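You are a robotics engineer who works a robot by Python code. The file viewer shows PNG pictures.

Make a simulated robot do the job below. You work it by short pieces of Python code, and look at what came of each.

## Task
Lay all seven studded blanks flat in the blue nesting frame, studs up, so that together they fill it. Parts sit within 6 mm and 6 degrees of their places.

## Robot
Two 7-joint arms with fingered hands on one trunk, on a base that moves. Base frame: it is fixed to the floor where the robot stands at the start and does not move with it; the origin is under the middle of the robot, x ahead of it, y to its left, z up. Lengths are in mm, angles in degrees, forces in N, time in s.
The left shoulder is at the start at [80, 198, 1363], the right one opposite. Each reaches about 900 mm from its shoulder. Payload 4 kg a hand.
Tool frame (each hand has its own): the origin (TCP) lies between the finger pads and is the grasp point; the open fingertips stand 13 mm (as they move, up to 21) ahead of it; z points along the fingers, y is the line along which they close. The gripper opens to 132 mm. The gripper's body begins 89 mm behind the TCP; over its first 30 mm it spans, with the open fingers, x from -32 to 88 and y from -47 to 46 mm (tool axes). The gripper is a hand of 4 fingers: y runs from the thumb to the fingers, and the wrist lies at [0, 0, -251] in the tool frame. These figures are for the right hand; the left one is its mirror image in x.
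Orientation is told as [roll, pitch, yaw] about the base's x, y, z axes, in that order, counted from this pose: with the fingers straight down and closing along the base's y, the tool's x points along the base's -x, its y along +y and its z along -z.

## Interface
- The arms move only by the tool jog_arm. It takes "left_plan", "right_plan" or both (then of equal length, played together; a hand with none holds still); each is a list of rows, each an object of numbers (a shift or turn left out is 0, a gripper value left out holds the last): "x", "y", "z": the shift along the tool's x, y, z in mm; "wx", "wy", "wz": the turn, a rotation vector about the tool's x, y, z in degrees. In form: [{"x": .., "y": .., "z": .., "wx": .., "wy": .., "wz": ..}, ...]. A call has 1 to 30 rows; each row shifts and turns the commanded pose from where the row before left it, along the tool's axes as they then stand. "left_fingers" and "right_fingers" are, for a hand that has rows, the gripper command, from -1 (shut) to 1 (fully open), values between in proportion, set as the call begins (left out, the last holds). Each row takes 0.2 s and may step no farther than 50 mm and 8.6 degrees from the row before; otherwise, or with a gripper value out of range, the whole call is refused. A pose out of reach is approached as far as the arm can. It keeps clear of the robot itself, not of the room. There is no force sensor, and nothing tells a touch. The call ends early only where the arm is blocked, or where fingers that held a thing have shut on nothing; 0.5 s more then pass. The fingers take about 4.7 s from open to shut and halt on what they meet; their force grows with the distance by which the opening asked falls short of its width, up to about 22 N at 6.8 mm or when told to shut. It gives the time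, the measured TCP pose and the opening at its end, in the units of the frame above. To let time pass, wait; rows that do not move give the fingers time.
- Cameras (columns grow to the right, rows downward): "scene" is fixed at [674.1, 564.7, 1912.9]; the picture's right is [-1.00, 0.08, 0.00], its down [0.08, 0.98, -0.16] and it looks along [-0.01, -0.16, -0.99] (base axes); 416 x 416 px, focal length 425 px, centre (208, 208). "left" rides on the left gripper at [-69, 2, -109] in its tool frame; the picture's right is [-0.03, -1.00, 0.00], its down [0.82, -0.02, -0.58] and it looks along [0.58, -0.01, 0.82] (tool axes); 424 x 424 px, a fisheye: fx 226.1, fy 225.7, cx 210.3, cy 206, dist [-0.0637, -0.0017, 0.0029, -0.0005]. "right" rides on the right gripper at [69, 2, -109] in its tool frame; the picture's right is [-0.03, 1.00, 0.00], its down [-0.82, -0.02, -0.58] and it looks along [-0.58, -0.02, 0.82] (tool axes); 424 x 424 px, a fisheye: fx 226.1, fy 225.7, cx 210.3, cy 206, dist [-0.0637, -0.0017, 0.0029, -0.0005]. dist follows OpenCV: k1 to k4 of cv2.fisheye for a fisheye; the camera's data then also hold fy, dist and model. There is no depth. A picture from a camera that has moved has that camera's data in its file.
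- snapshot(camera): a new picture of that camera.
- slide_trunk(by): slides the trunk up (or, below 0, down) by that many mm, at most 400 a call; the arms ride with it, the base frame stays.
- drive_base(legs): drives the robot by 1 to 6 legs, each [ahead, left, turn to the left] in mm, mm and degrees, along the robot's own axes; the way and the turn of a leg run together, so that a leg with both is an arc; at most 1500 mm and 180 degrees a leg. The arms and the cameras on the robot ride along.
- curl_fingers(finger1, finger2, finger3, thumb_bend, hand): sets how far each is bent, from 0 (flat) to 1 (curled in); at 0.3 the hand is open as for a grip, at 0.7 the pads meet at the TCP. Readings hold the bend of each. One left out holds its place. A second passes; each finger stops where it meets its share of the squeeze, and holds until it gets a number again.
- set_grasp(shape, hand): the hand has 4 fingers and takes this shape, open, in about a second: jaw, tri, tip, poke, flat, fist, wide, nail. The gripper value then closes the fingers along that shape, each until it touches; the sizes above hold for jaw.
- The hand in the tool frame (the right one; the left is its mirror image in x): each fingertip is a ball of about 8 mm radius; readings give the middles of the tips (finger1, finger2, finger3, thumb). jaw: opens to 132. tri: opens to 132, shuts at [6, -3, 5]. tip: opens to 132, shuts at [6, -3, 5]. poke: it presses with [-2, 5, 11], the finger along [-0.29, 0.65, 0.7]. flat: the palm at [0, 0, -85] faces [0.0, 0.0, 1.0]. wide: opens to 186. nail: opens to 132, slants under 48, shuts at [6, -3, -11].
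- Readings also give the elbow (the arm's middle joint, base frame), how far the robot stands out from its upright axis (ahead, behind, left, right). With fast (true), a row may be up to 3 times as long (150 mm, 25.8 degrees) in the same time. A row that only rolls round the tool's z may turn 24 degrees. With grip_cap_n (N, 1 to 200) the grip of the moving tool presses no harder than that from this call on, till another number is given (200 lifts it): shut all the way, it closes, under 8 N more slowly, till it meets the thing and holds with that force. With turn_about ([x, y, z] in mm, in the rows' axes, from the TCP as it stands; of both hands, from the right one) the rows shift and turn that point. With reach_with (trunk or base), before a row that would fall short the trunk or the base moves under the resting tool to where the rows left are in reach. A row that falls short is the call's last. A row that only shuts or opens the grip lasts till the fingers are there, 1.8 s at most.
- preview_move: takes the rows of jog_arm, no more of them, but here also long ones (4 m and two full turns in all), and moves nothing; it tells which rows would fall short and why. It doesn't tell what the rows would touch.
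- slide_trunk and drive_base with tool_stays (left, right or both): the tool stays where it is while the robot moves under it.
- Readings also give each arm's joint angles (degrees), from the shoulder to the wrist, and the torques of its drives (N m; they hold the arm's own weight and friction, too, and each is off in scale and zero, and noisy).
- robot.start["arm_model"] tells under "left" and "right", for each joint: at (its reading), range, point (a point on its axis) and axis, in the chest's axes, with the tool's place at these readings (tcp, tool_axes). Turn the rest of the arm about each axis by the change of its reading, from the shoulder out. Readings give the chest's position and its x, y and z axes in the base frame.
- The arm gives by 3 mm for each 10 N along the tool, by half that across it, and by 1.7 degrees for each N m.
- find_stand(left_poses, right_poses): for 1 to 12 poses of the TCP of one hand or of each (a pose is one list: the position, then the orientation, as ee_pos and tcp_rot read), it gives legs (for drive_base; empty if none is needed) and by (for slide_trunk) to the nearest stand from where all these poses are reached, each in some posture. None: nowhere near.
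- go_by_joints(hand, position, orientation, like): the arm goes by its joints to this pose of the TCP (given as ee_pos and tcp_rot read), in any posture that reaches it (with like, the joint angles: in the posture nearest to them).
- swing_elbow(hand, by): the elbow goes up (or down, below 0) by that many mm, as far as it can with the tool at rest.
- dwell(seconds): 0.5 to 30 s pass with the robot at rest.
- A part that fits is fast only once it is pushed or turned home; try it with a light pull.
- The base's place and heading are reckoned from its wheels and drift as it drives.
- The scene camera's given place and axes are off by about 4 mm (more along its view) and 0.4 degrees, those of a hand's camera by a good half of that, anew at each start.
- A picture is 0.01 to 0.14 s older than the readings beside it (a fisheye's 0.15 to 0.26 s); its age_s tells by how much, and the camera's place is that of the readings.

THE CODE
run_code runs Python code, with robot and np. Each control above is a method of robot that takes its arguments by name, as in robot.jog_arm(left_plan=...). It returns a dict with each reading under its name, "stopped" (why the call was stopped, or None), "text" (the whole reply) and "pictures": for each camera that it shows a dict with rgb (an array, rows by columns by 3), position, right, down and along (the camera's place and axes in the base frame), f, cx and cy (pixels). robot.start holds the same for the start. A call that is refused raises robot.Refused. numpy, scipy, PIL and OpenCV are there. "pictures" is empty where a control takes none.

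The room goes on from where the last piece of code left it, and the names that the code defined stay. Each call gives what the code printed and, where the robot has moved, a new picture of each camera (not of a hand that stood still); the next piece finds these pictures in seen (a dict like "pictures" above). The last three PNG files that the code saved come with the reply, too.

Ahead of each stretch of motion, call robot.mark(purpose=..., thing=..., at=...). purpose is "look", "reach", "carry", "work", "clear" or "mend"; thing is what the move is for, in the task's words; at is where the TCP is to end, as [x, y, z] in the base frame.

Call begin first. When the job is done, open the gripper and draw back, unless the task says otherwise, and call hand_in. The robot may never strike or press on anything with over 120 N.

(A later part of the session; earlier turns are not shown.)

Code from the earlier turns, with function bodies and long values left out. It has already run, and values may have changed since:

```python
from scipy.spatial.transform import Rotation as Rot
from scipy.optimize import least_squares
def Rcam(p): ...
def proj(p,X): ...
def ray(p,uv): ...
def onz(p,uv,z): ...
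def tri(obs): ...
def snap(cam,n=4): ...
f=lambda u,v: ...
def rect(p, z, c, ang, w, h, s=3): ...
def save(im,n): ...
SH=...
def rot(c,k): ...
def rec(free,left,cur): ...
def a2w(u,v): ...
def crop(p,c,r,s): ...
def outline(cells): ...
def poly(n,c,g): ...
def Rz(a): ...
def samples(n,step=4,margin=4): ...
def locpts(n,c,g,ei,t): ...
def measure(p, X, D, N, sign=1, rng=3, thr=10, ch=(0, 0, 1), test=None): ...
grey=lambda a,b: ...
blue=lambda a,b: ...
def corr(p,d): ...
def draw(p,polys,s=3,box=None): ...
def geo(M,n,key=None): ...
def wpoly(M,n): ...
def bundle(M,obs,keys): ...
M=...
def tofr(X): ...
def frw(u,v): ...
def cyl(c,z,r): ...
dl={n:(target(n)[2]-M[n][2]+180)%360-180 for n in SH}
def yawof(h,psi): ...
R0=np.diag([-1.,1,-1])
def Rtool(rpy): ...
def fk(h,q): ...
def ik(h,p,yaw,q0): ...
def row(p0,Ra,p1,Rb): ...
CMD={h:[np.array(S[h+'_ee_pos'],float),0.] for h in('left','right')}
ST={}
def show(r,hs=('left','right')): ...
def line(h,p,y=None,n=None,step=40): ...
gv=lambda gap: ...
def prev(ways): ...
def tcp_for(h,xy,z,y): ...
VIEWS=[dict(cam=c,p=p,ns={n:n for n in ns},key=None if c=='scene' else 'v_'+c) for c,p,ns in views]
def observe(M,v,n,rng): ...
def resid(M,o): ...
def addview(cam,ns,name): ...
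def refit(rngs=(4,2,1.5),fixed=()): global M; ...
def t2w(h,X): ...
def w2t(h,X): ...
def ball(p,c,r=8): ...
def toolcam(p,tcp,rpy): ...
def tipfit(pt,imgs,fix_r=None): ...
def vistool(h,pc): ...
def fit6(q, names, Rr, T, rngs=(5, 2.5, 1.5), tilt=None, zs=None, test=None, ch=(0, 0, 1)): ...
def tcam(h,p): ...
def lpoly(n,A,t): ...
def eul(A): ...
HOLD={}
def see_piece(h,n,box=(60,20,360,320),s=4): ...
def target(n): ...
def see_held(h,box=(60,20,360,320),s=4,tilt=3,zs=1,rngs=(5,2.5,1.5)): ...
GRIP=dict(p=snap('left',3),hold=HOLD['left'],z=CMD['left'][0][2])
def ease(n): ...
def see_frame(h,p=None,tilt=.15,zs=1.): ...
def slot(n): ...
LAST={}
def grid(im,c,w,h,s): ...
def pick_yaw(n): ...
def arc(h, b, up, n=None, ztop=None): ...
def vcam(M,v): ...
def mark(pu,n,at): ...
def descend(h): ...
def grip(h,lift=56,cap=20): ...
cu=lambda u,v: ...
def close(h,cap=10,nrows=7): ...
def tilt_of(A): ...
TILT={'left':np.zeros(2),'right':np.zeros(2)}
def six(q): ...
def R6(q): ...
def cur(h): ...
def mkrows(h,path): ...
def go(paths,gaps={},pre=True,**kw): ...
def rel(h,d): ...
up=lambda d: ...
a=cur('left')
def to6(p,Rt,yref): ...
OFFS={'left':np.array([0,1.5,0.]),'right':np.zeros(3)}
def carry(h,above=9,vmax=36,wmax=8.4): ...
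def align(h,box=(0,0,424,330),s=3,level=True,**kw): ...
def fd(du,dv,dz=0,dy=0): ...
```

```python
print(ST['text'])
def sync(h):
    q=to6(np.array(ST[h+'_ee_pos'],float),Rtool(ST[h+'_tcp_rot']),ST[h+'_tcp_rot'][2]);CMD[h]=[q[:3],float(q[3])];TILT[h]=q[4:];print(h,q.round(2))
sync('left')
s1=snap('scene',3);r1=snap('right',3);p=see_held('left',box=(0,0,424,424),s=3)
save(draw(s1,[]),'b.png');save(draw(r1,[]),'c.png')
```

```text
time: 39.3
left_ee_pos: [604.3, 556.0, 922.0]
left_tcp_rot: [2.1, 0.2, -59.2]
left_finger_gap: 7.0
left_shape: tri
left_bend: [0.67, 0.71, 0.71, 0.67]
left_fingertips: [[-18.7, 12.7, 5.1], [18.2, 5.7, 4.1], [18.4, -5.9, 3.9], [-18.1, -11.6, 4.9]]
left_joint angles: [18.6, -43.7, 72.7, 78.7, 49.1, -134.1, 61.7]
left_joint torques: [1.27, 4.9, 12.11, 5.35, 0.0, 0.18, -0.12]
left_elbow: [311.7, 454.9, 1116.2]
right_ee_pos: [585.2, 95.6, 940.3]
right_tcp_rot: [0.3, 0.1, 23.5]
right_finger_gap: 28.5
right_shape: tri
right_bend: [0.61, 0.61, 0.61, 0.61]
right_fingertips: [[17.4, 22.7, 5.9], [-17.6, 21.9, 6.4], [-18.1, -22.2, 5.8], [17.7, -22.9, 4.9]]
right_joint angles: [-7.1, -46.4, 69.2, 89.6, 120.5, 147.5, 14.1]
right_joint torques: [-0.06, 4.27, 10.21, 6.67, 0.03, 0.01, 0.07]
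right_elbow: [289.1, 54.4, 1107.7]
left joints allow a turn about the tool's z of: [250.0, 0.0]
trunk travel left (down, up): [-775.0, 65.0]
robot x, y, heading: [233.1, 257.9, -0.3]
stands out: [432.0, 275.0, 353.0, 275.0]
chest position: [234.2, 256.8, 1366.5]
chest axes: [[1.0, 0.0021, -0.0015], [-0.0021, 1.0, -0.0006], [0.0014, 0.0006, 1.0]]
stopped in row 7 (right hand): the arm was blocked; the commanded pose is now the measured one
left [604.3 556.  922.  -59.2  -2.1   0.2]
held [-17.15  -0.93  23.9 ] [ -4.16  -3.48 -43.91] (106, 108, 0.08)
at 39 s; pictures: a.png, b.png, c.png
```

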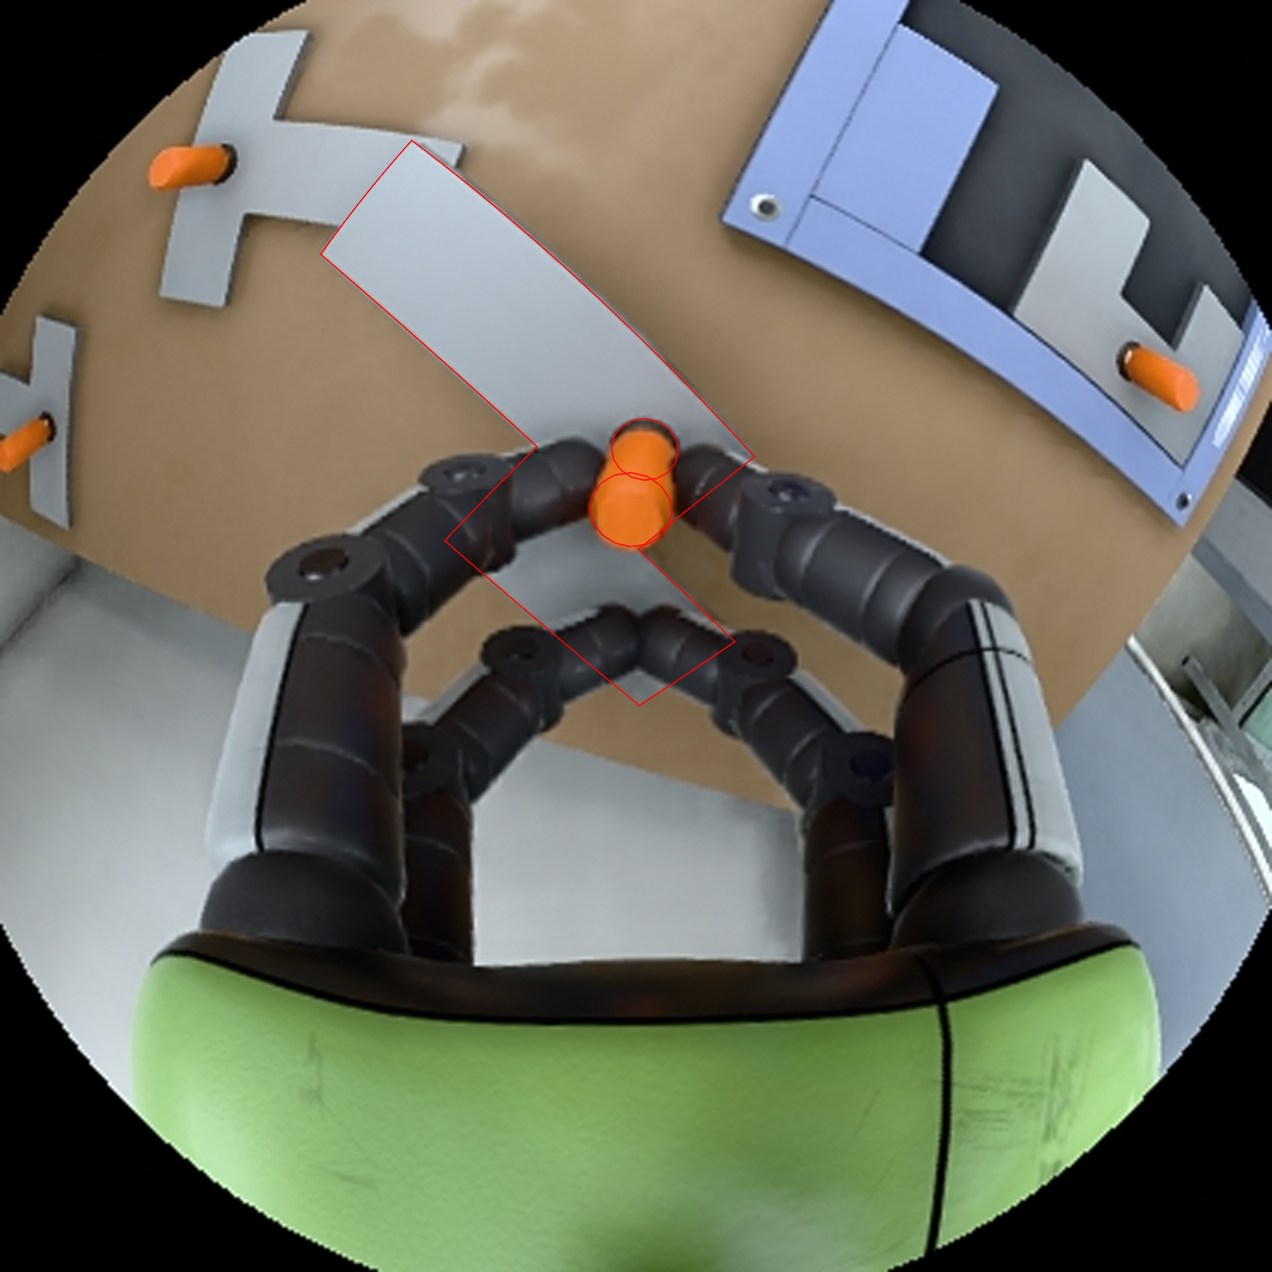

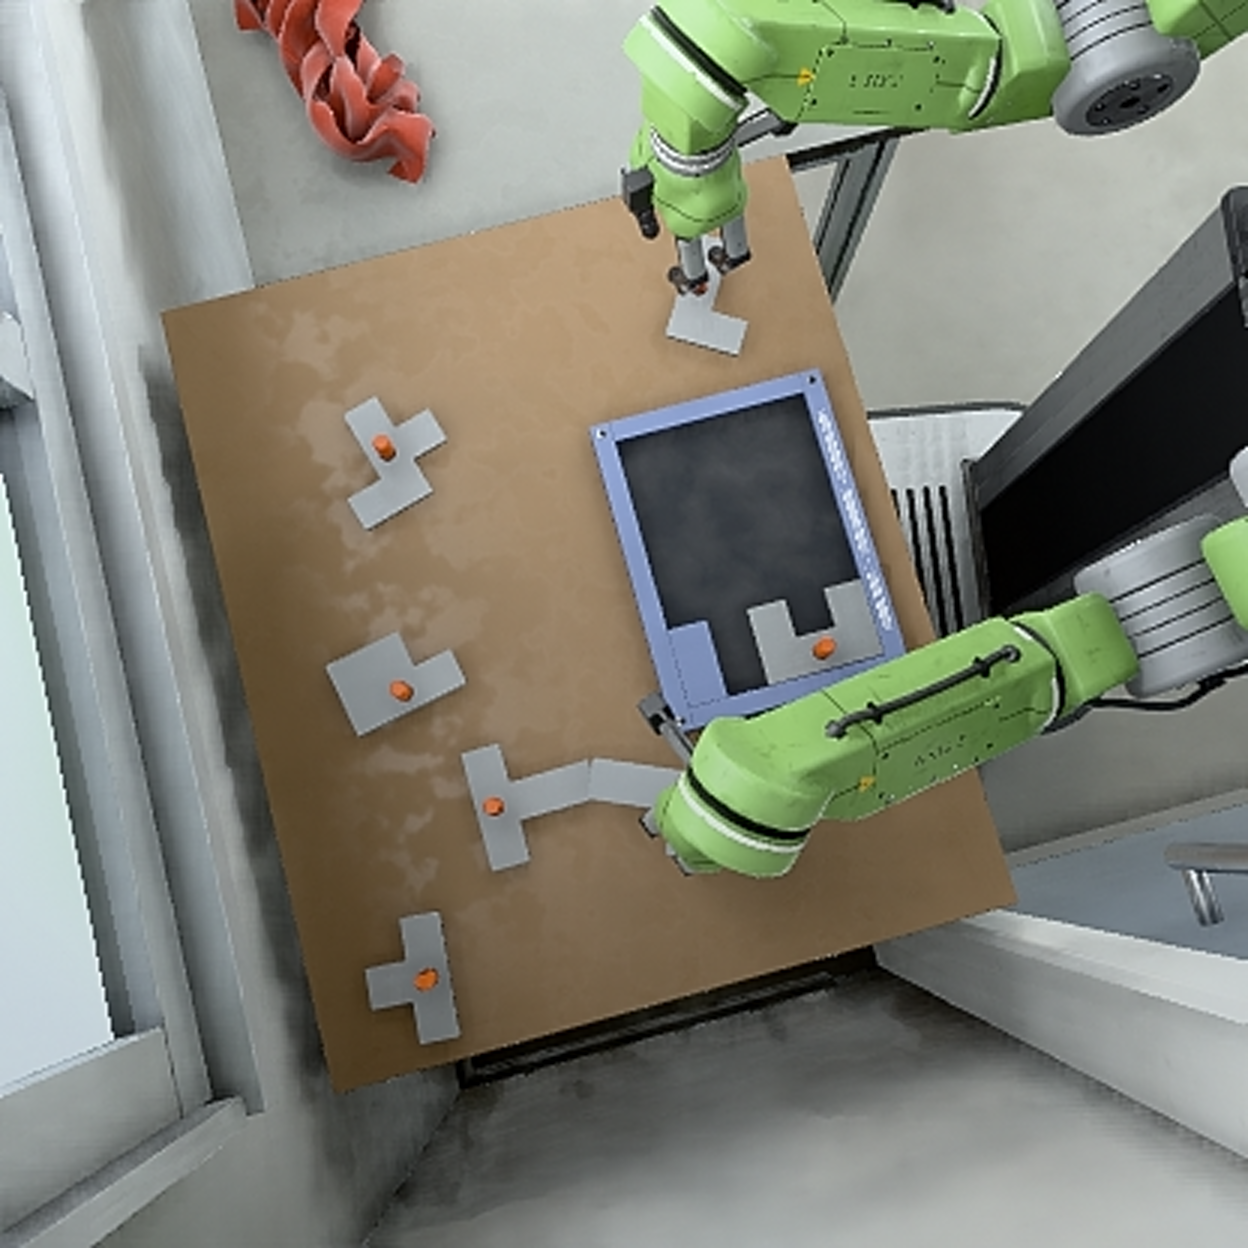

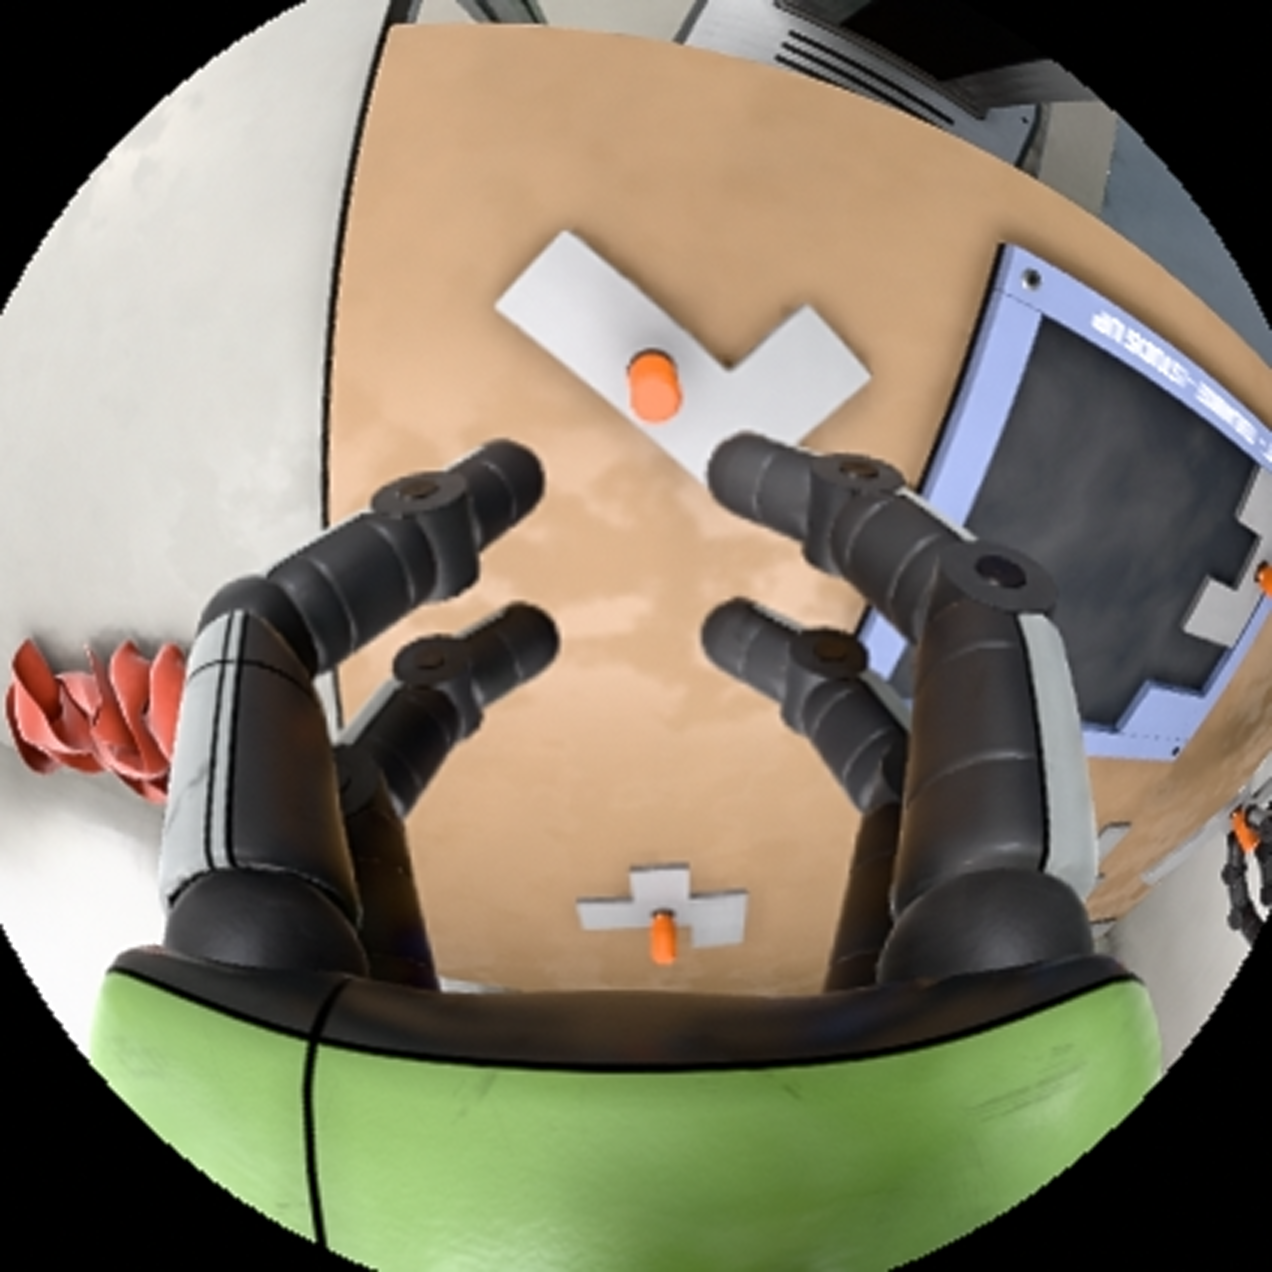

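```python
def bez(a,b,ctrl,k):
    s=np.linspace(0,1,400)[:,None];P=[a[:2],*map(np.array,ctrl),b[:2]]
    C=(1-s)**3*P[0]+3*s*(1-s)**2*P[1]+3*s*s*(1-s)*P[2]+s**3*P[3]
    l=np.r_[0,np.cumsum(np.linalg.norm(np.diff(C,axis=0),axis=1))];out=[]
    for e in ease(k):
        q=a+(b-a)*e;q[:2]=[np.interp(e*l[-1],l,C[:,i]) for i in(0,1)];out.append(q)
    return out
h='left';n,A,t=HOLD[h];T=target(n);Rt=Rz(T[2])@A.T
b=to6(np.r_[T[:2],M['zf'][0]+9]-Rt@t+OFFS[h],Rt,-126);a=cur(h);dz=924-b[2]
path=bez(a,b+up(dz),[(670,470),(620,335)],15);path[-2]-=up(1.5);path[-1]-=up(6);path+=[b+up((dz-6)*s) for s in(.62,.22,0)]
q=np.array(ST['left_joint angles']);ch=np.array(ST['chest position'])
for w in path[::2]:
    q,e=ik(h,w[:3]-ch,w[3],q);print(w.round(),q.round(),fk(h,q)[2][2].round())
mark('carry','N',b-up(11))
go({h:path});G=align('left')
```

```text
[610. 548. 922. -61.  -2.   0.] [  18.  -41.   74.   74.   51. -136.   62.] [ -27.  162. -126.]
[624. 520. 922. -68.  -3.   0.] [  12.  -39.   73.   73.   52. -137.   61.] [ -26.  174. -129.]
[633. 476. 923. -78.  -3.   0.] [   4.  -39.   73.   73.   52. -137.   60.] [ -27.  189. -131.]
[623. 425. 923. -89.  -4.  -0.] [  -5.  -41.   73.   75.   52. -137.   58.] [ -31.  206. -127.]
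[ 590.  384.  923. -101.   -4.   -0.] [ -14.  -47.   73.   81.   52. -137.   55.] [ -40.  225. -115.]
[ 545.  367.  924. -112.   -5.   -0.] [ -20.  -54.   71.   91.   52. -137.   50.] [-50. 243. -98.]
[ 506.  367.  924. -120.   -5.   -0.] [ -24.  -61.   68.  100.   51. -136.   44.] [-56. 255. -82.]
[ 483.  372.  918. -126.   -5.   -0.] [ -25.  -64.   64.  105.   49. -133.   39.] [-58. 261. -74.]
[ 483.  372.  891. -126.   -5.   -0.] [ -25.  -61.   58.  104.   45. -127.   35.] [-54. 259. -82.]
t 40.0 stopped stopped in row 2 (right hand): the arm was blocked; the commanded pose is now the measured one base [233.1, 257.9, -0.3] chest z 1366.1 out [432.0, 275.0, 353.0, 275.0]
left [605.4, 554.9, 921.0] [1.9, 0.2, -59.3] cmd [482.8 371.8 883.6] -125.58 gap 7.0 
  tips [[-18.7, 12.7, 5.1], [18.2, 5.7, 4.1], [18.4, -5.9, 3.9], [-18.1, -11.6, 4.9]] [0.67, 0.71, 0.71, 0.67] 
  q [18.5, -43.5, 72.8, 78.5, 49.2, -134.2, 61.6] elbow [313.0, 453.2, 1113.1]
Traceback (most recent call last):
  File "code40", line 16, in <module>
    go({h:path});G=align('left')
    ~~^^^^^^^^^^
  File "code37", line 20, in go
    if r['stopped']: raise RuntimeError(r['stopped'])
                     ^^^^^^^^^^^^^^^^^^^^^^^^^^^^^^^^
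RuntimeError: stopped in row 2 (right hand): the arm was blocked; the commanded pose is now the measured one
at 40 s; pictures: scene
```

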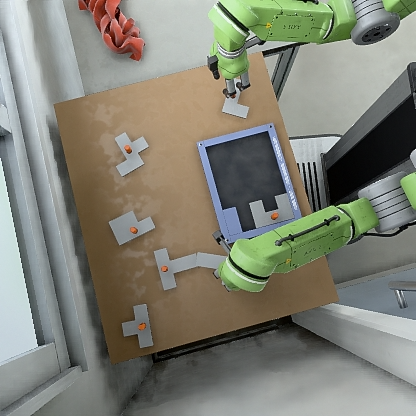

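```python
print(ST['text']);sync('left')
print(CMD['right'])
for h in('right','left'):
    for d in [dict(x=0),dict(x=-20),dict(x=20),dict(y=20),dict(y=-20),dict(z=20),dict(z=-20),dict(wz=8),dict(wz=-8)]:
        print(h,d,[l for l in robot.preview_move(**{h+'_plan':[d]})['text'].split('\n') if 'fingertips' not in l])
```

```text
time: 40.0
left_ee_pos: [605.4, 554.9, 921.0]
left_tcp_rot: [1.9, 0.2, -59.3]
left_finger_gap: 7.0
left_shape: tri
left_bend: [0.67, 0.71, 0.71, 0.67]
left_fingertips: [[-18.7, 12.7, 5.1], [18.2, 5.7, 4.1], [18.4, -5.9, 3.9], [-18.1, -11.6, 4.9]]
left_joint angles: [18.5, -43.5, 72.8, 78.5, 49.2, -134.2, 61.6]
left_joint torques: [1.15, 4.84, 10.94, 5.5, -0.03, 0.23, -0.14]
left_elbow: [313.0, 453.2, 1113.1]
right_ee_pos: [585.0, 95.4, 940.5]
right_tcp_rot: [0.3, 0.1, 23.5]
right_finger_gap: 28.5
right_shape: tri
right_bend: [0.61, 0.61, 0.61, 0.61]
right_fingertips: [[17.4, 22.7, 5.9], [-17.6, 21.9, 6.4], [-18.1, -22.2, 5.8], [17.7, -22.9, 4.9]]
right_joint angles: [-7.1, -46.5, 69.3, 89.6, 120.4, 147.6, 14.1]
right_joint torques: [-0.52, 3.09, 10.61, 6.25, 0.0, 0.21, 0.06]
right_elbow: [291.4, 57.6, 1110.6]
left joints allow a turn about the tool's z of: [250.0, 0.0]
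trunk travel left (down, up): [-776.0, 64.0]
robot x, y, heading: [233.1, 257.9, -0.3]
stands out: [432.0, 275.0, 353.0, 275.0]
chest position: [233.8, 256.5, 1366.1]
chest axes: [[1.0, 0.0021, -0.0011], [-0.0021, 1.0, -0.0004], [0.0011, 0.0004, 1.0]]
stopped in row 2 (right hand): the arm was blocked; the commanded pose is now the measured one
left [605.4 554.9 921.  -59.3  -1.9   0.2]
[array([585.8,  95.7, 940. ]), 23.5]
right {'x': 0} ['every row is in reach']
right {'x': -20} ['every row is in reach']
right {'x': 20} ['every row is in reach']
right {'y': 20} ['every row is in reach']
right {'y': -20} ['every row is in reach']
right {'z': 20} ['every row is in reach']
right {'z': -20} ['every row is in reach']
right {'wz': 8} ['every row is in reach']
right {'wz': -8} ['every row is in reach']
left {'x': 0} ['every row is in reach']
left {'x': -20} ['every row is in reach']
left {'x': 20} ['every row is in reach']
left {'y': 20} ['every row is in reach']
left {'y': -20} ['every row is in reach']
left {'z': 20} ['every row is in reach']
left {'z': -20} ['every row is in reach']
left {'wz': 8} ['every row is in reach']
left {'wz': -8} ['every row is in reach']
at 40 s; pictures: scene
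```

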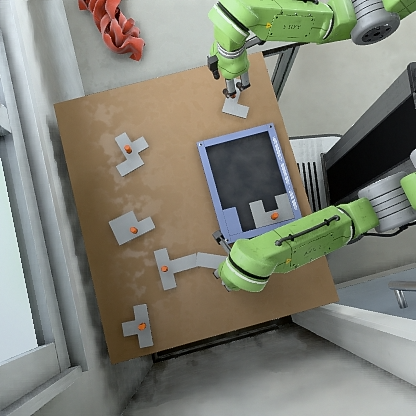

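```python
mark('mend','N',CMD['left'][0])
r=robot.swing_elbow(hand='left',by=-35);show(r);print([l for l in r['text'].split('\n') if 'allow' in l or 'torq' in l or 'stop' in l])
```

```text
t 40.8 stopped None base [233.1, 257.9, -0.3] chest z 1363.4 out [433.0, 275.0, 353.0, 275.0]
left [605.5, 555.0, 921.5] [2.0, 0.2, -59.5] cmd [605.4 554.9 921. ] -59.3 gap 6.1 
  tips [[-18.7, 12.7, 5.1], [18.2, 5.7, 4.1], [18.4, -5.9, 3.9], [-18.1, -11.6, 4.9]] [0.67, 0.71, 0.71, 0.67] 
  q [18.5, -43.1, 72.4, 79.2, 50.1, -135.4, 62.4] elbow [314.5, 456.8, 1109.4]
right [584.8, 95.6, 940.7] [0.4, 0.1, 23.5] cmd [585.8  95.7 940. ] 23.5 gap 28.5 
  tips [[17.4, 22.7, 5.9], [-17.6, 21.9, 6.4], [-18.1, -22.2, 5.8], [17.7, -22.9, 4.9]] [0.61, 0.61, 0.61, 0.61] 
  q [-7.2, -46.8, 70.0, 89.4, 120.0, 148.1, 13.7] elbow [292.5, 57.4, 1108.7]
['left_joint torques: [0.62, 6.1, 10.72, 5.49, -0.05, 0.32, -0.15]', 'right_joint torques: [0.43, 3.67, 10.58, 6.7, -0.06, 0.12, 0.11]']
at 41 s; pictures: scene
```

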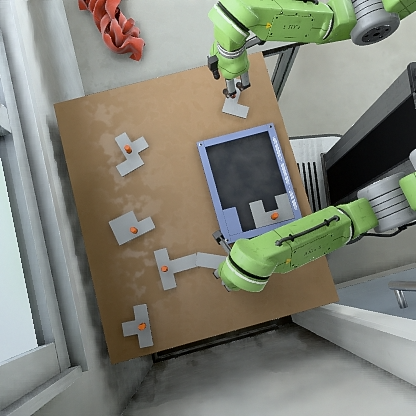

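```python
print(r['text'][-500:])
a=cur('left');b=a+[45,-45,2,0,-.6,0]
ar=cur('right');br=ar+up(-32)
r=go({'left':[a+(b-a)*s for s in(.33,.72,1)],'right':[ar+(br-ar)*s for s in(.33,.72,1)]});print(r['text'][-500:]);p=see_held('left')
```

```text
ps: [[17.4, 22.7, 5.9], [-17.6, 21.9, 6.4], [-18.1, -22.2, 5.8], [17.7, -22.9, 4.9]]
right_joint angles: [-7.2, -46.8, 70.0, 89.4, 120.0, 148.1, 13.7]
right_joint torques: [0.43, 3.67, 10.58, 6.7, -0.06, 0.12, 0.11]
right_elbow: [292.5, 57.4, 1108.7]
trunk travel left (down, up): [-776.0, 64.0]
robot x, y, heading: [233.1, 257.9, -0.3]
stands out: [433.0, 275.0, 353.0, 275.0]
chest position: [235.1, 257.0, 1363.4]
chest axes: [[1.0, 0.0021, -0.001], [-0.0021, 1.0, -0.0003], [0.001, 0.0003, 1.0]]
t 41.9 stopped None base [233.1, 257.9, -0.3] chest z 1363.9 out [477.0, 275.0, 306.0, 275.0]
left [651.3, 510.7, 925.6] [2.5, 0.2, -59.4] cmd [650.4 509.9 923. ] -59.3 gap 5.9 
  tips [[-18.7, 12.7, 5.1], [18.2, 5.7, 4.1], [18.4, -5.9, 3.9], [-18.1, -11.6, 4.9]] [0.67, 0.71, 0.71, 0.67] 
  q [8.3, -37.0, 73.7, 71.3, 48.3, -133.8, 71.3] elbow [339.3, 457.9, 1114.5]
right [583.0, 95.2, 907.4] [0.4, 0.0, 23.5] cmd [585.8  95.7 908. ] 23.5 gap 28.5 
  tips [[17.4, 22.7, 5.9], [-17.6, 21.9, 6.4], [-18.1, -22.2, 5.8], [17.7, -22.9, 4.9]] [0.61, 0.61, 0.61, 0.61] 
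  q [-7.3, -43.0, 61.0, 91.6, 125.3, 141.3, 19.1] elbow [285.9, 57.0, 1093.9]
, 125.3, 141.3, 19.1]
right_joint torques: [0.78, 3.45, 10.04, 6.87, 0.1, 0.01, 0.13]
right_elbow: [285.9, 57.0, 1093.9]
left joints allow a turn about the tool's z of: [260.0, -20.0]
right joints allow a turn about the tool's z of: [170.0, -200.0]
trunk travel left (down, up): [-773.0, 67.0]
robot x, y, heading: [233.1, 257.9, -0.3]
stands out: [477.0, 275.0, 306.0, 275.0]
chest position: [235.1, 256.5, 1363.9]
chest axes: [[1.0, 0.0021, -0.0015], [-0.0021, 1.0, -0.0002], [0.0015, 0.0002, 1.0]]
held [-17.27  -0.48  23.97] [ -3.93  -0.8  -42.5 ] (92, 97, 0.11)
at 42 s; pictures: scene, right, left, a.png
```

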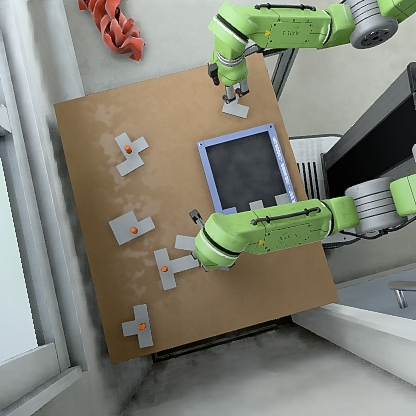

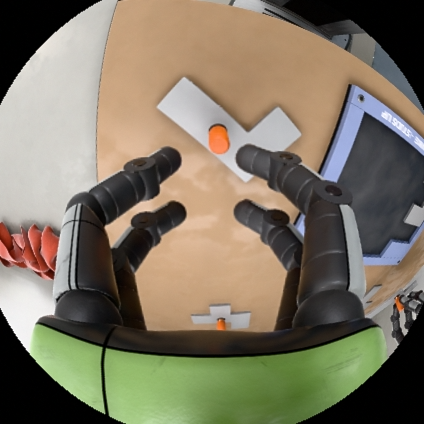

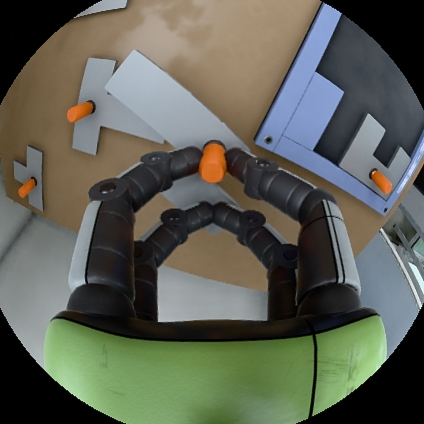

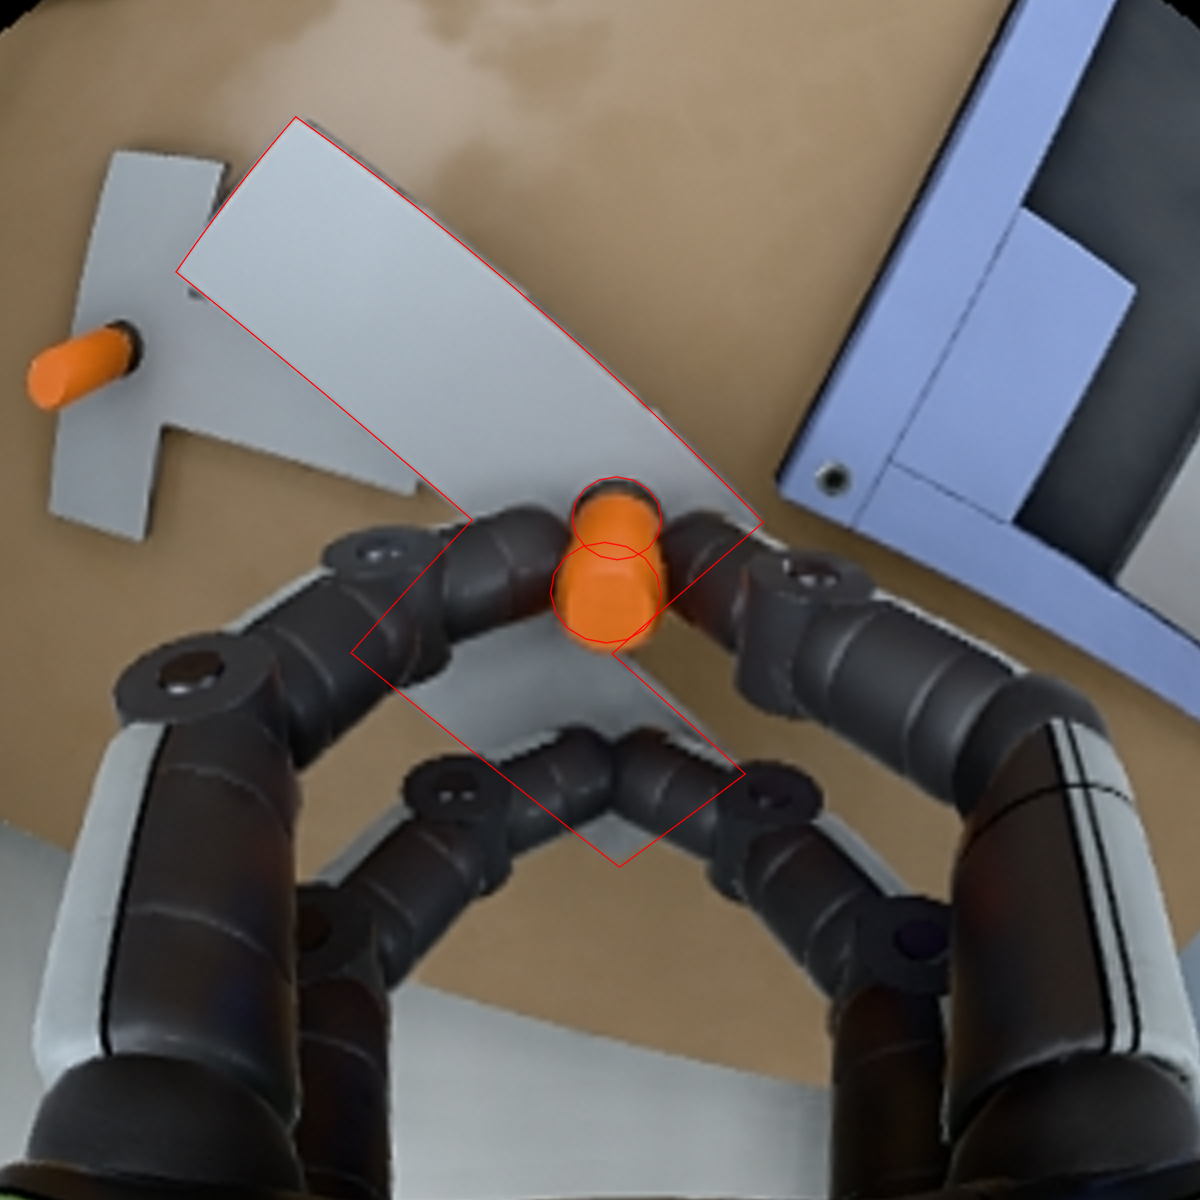

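```python
h='left';n,A,t=HOLD[h];A=Rot.from_rotvec(np.radians([3.5,0,0])).as_matrix()@R0@Rz(-43);HOLD[h]=(n,A,t)
T=target(n);Rt=Rz(T[2])@A.T
b=to6(np.r_[T[:2],M['zf'][0]+11]-Rt@t+OFFS[h],Rt,-126);a=cur(h);dz=924-b[2]
path=bez(a,b+up(dz),[(675,420),(610,335)],13);path[-2]-=up(1.5);path[-1]-=up(6);path+=[b+up((dz-6)*s) for s in(.62,.22,0)]
mark('carry','N',b-up(12))
go({h:path,'right':[cur('right')]*len(path)},grip_cap_n=11);G=align('left')
```

```text
t 45.5 stopped None base [233.0, 257.9, -0.3] chest z 1360.3 out [411.0, 275.0, 336.0, 275.0]
left [483.5, 372.0, 886.9] [3.5, 0.2, -126.7] cmd [483.3 371.4 885.8] -126.62 gap 6.2 
  tips [[-18.7, 12.7, 5.1], [18.2, 5.7, 4.1], [18.4, -5.9, 3.9], [-18.1, -11.6, 4.9]] [0.67, 0.71, 0.71, 0.67] 
  q [-25.3, -63.3, 56.9, 107.6, 41.8, -120.7, 29.9] elbow [189.9, 510.1, 1113.2]
right [582.8, 95.3, 907.3] [0.4, 0.0, 23.5] cmd [585.8  95.7 908. ] 23.5 gap 28.5 
  tips [[17.4, 22.7, 5.9], [-17.6, 21.9, 6.4], [-18.1, -22.2, 5.8], [17.7, -22.9, 4.9]] [0.61, 0.61, 0.61, 0.61] 
  q [-7.3, -43.5, 62.2, 90.9, 125.2, 141.5, 19.0] elbow [288.0, 54.9, 1091.7]
held [-16.5   -1.86  23.18] [ -0.98  -1.19 -42.98] (98, 105, 0.15)
frame world [546.91 333.82 850.06] [  0.12   0.01 -79.68] (335, 336, 0.13) tcp [482.87 370.75 887.84]
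OFF slot u,v,z [-2.92 -0.65 14.62] tilt/yaw [ 1.24 -1.49 -0.08]
goal [ 485.1   368.18  885.78 -126.57   -1.56    0.1 ]
at 45 s; pictures: scene, left, a.png
```

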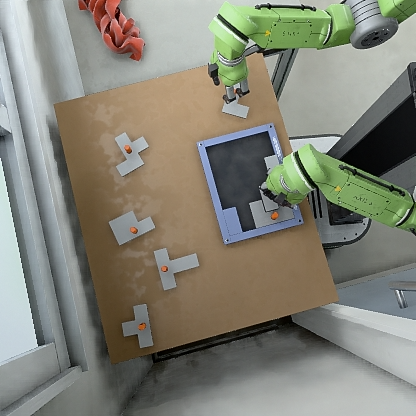

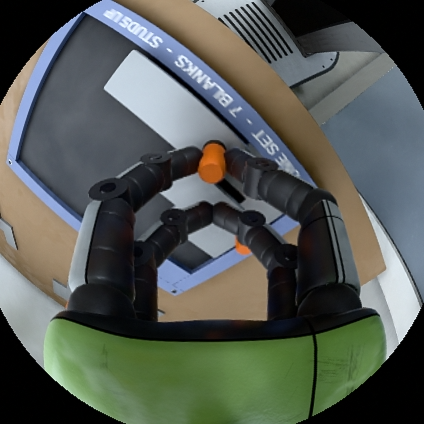

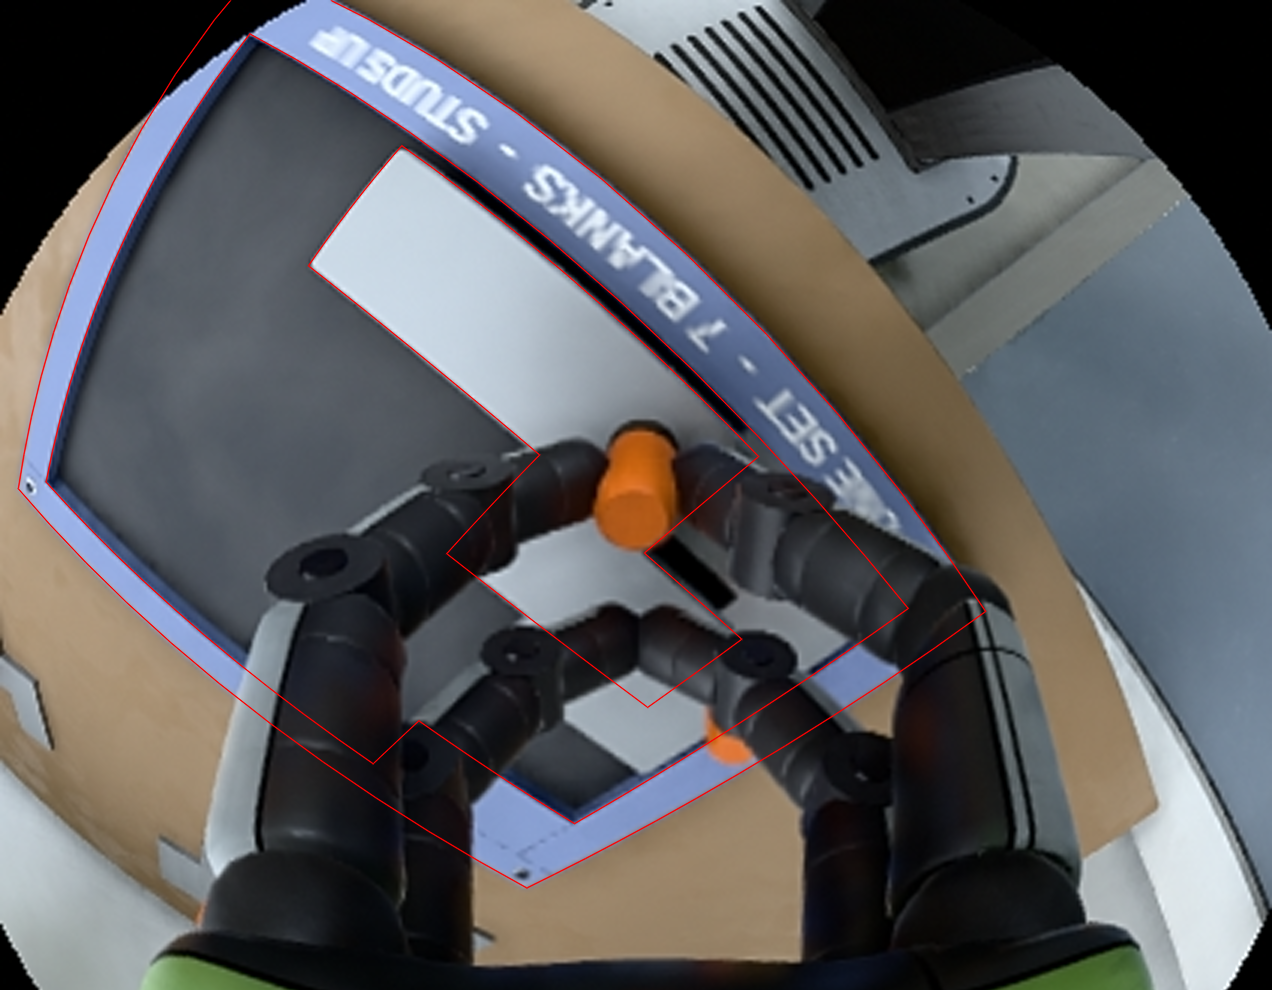

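```python
STUD=[30.,7.]
orange=lambda a,b:(a[:,0]-a[:,2]>80)&(b[:,0]-b[:,2]<45)
def studpts(q,A,t,hh=None,rr=None):
    d=A.T@(t-q['position']);a=np.arctan2(d[1],d[0])+np.radians(np.linspace(-80,80,27));N=np.c_[np.cos(a),np.sin(a),0*a]
    return N*(rr or STUD[1])+[0,0,hh or STUD[0]],np.c_[-N[:,1],N[:,0],0*a],N
for p_,t0 in((GRIP['p'],[-17.5,-1,23.5]),(VIEWS[4]['p'],[-17.5,-.5,28])):
    q=tcam('left',p_);A,t,info=fit6(q,['U'],R0@Rz(.4),np.array(t0),tilt=.05)
    X,D,N=studpts(q,A,t);m,nn,ok=measure(q,X@A.T+t,D@A.T,N@A.T,1,3,ch=(1,0,-1),test=orange)
    r=least_squares(lambda x:((proj(q,(N*x[1]+[0,x[2],x[0]])@A.T+t)-m)*nn).sum(1)[ok],[30,7,0]);print(t.round(2),r.x.round(2),ok.sum(),r.fun.std().round(2))
def fit6(q,names,Rr,T,rngs=(5,2.5,1.5),tilt=None,zs=None,test=None,ch=(0,0,1)):
    x=np.zeros(6)
    def pose(x): return Rr@Rot.from_rotvec(np.radians(x[3:])).as_matrix(),T+Rr@x[:3]
    for rng in rngs:
        ob=[];A,t=pose(x)
        for n in names:
            g=M[{'in':'gi','out':'go'}.get(n,'g')][0];ei,tt=samples(n,2 if n in SH else 3,3.5);X,D,N=locpts(n,M['c'][0],g,ei,tt)
            m,nn,ok=measure(q,X@A.T+t,D@A.T,N@A.T,-1 if n=='in' else 1,rng,test=test or (grey if n in SH else blue),ch=ch)
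            ob.append((X[ok],m[ok],nn[ok],np.full(ok.sum(),(-1 if n=='in' else 1)*M['bias'][0])))
            if n in SH:
                X,D,N=studpts(q,A,t);m,nn,ok=measure(q,X@A.T+t,D@A.T,N@A.T,1,max(rng,3),ch=(1,0,-1),test=orange);ob.append((X[ok],m[ok],nn[ok],np.zeros(ok.sum())))
        X,m,nn,b=[np.concatenate(a) for a in zip(*ob)]
        sg=max(.4,rng/5)
        def E(x):
            A,t=pose(x);return ((proj(q,X@A.T+t)-m)*nn).sum(1)+b
        def F(x):
            r=E(x)/sg;r=np.sign(r)*np.sqrt(np.log1p(r*r))*.4
            return np.r_[r,x[3:5]/(tilt or 20),x[2]/(zs or 20),x[[0,1,5]]/30]
        x=least_squares(F,x).x
    A,t=pose(x);e=np.abs(E(x));return A,t,(int((e<.6).sum()),len(e),float(np.median(e).round(2)))
G=align('left',box=(70,20,330,280),s=5,zs=.5)
```

```text
[-17.16  -1.16  24.25] [30.91  6.47  0.14] 27 0.12
[-16.92  -0.59  29.54] [29.85  6.67 -0.12] 27 0.07
held [-17.14  -0.88  22.89] [ -3.09  -1.94 -42.77] (97, 135, 0.31)
frame world [546.89 333.82 850.07] [  0.1    0.01 -79.67] (352, 353, 0.13) tcp [482.87 370.75 887.84]
OFF slot u,v,z [-1.8  -0.44 14.93] tilt/yaw [0.49 0.61 0.13]
goal [ 484.28  369.99  885.54 -126.72   -3.61   -0.78]
at 45 s; pictures: a.png
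```

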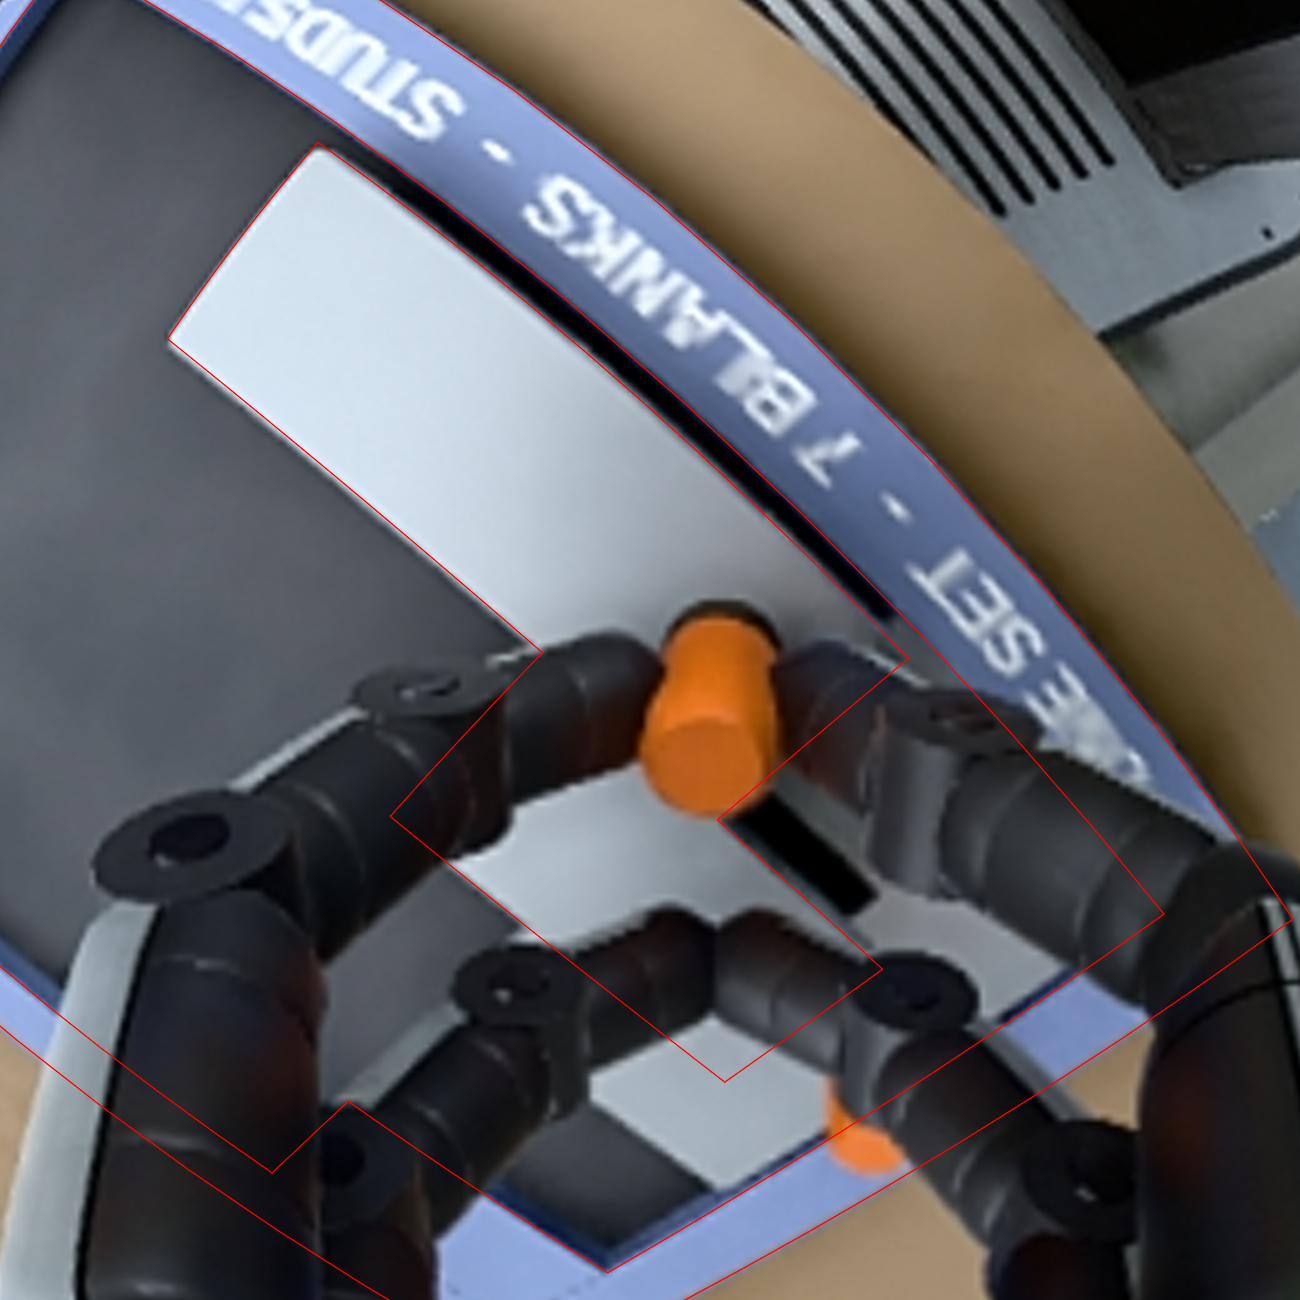

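```python
STUD[:]=[30.3,6.6]
G=align('left',zs=.5,level=False)
g=G+fd(1.3,-.35,-(LAST['e'][2]-7));a=cur('left')
go({'left':[a+(g-a)*[1,1,.5,1,1,1],g,g]});G=align('left',zs=.5,level=False)
```

```text
held [-17.17  -0.91  22.53] [ -3.3   -2.38 -42.73] (98, 133, 0.25)
frame world [546.91 333.82 850.07] [  0.1    0.01 -79.68] (334, 335, 0.13) tcp [482.87 370.75 887.84]
OFF slot u,v,z [-1.79 -0.52 15.29] tilt/yaw [0.05 0.83 0.16]
goal [ 484.22  369.73  885.77 -126.78   -3.5    -0.  ]
t 46.7 stopped None base [233.0, 257.9, -0.3] chest z 1356.7 out [411.0, 275.0, 337.0, 275.0]
left [483.8, 370.1, 878.5] [3.7, 0.2, -126.6] cmd [484.1 368.4 877.5] -126.78 gap 6.2 
  tips [[-18.7, 12.7, 5.1], [18.2, 5.7, 4.1], [18.4, -5.9, 3.9], [-18.1, -11.6, 4.9]] [0.67, 0.71, 0.71, 0.67] 
  q [-26.0, -60.8, 53.8, 108.4, 42.0, -121.1, 30.8] elbow [194.4, 513.0, 1103.5]
held [-17.08  -0.9   22.5 ] [ -3.37  -2.2  -42.44] (136, 138, 0.15)
frame world [546.75 333.81 853.01] [  0.09   0.01 -79.66] (337, 338, 0.13) tcp [483.06 367.1  880.51]
OFF slot u,v,z [ 1.8  -0.74  5.04] tilt/yaw [0.25 0.82 0.48]
goal [ 484.63  370.21  877.48 -127.26   -3.5    -0.  ]
at 47 s; pictures: scene, left, a.png
```

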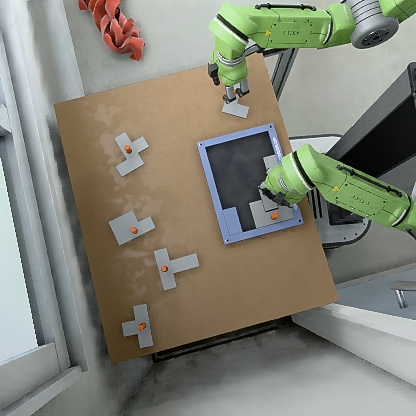

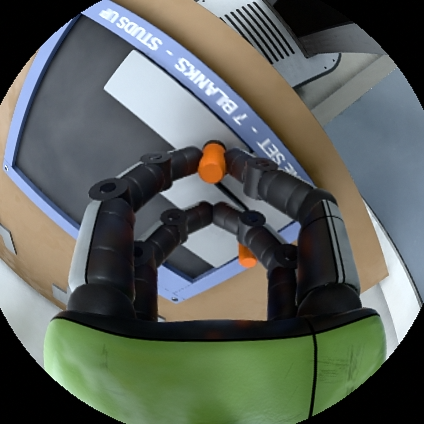

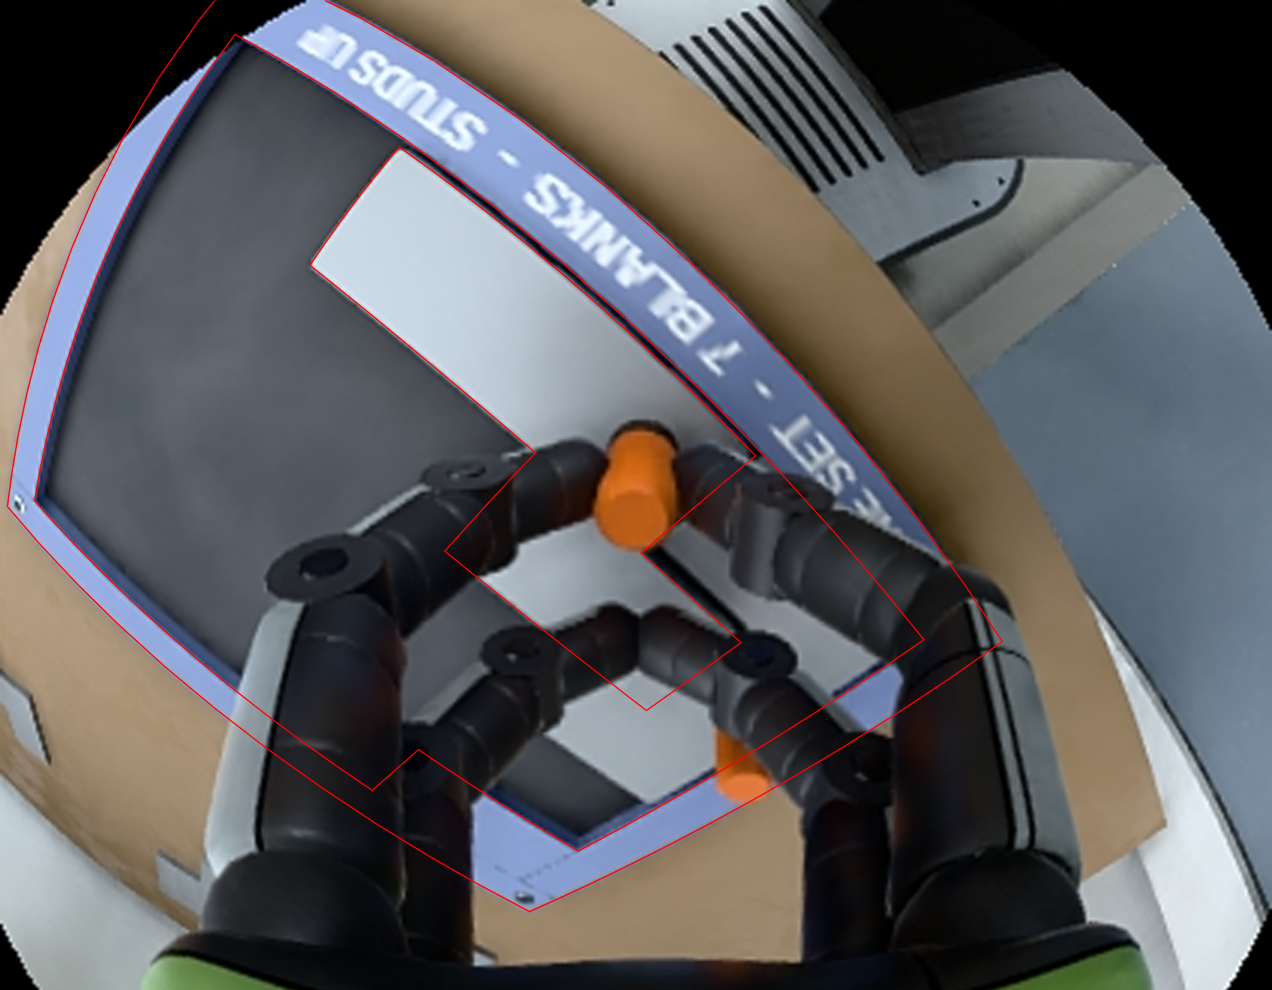

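```python
a=cur('left');g=a+fd(-.6,.5,0,-.2)
go({'left':[g+up(-d) for d in(1.5,4,6.5)]});G=align('left',zs=.5,level=False)
```

```text
t 47.7 stopped None base [233.0, 257.9, -0.3] chest z 1356.8 out [411.0, 275.0, 336.0, 275.0]
left [484.2, 370.7, 872.5] [3.5, 0.3, -127.1] cmd [484.5 369.1 871. ] -126.98 gap 6.5 
  tips [[-18.7, 12.7, 5.1], [18.2, 5.7, 4.1], [18.4, -5.9, 3.9], [-18.1, -11.6, 4.9]] [0.68, 0.71, 0.71, 0.67] 
  q [-25.7, -60.2, 53.0, 108.0, 41.5, -120.0, 29.4] elbow [200.2, 510.4, 1102.6]
held [-16.01  -0.22  22.55] [ -3.03   1.8  -42.53] (125, 126, 0.12)
frame world [546.5  334.05 852.52] [  0.11  -0.07 -79.49] (320, 323, 0.12) tcp [483.2  367.63 875.12]
OFF slot u,v,z [1.13 0.98 0.2 ] tilt/yaw [4.3  0.49 0.1 ]
goal [ 483.35  369.98  870.98 -127.08   -3.5    -0.  ]
at 48 s; pictures: scene, left, a.png
```

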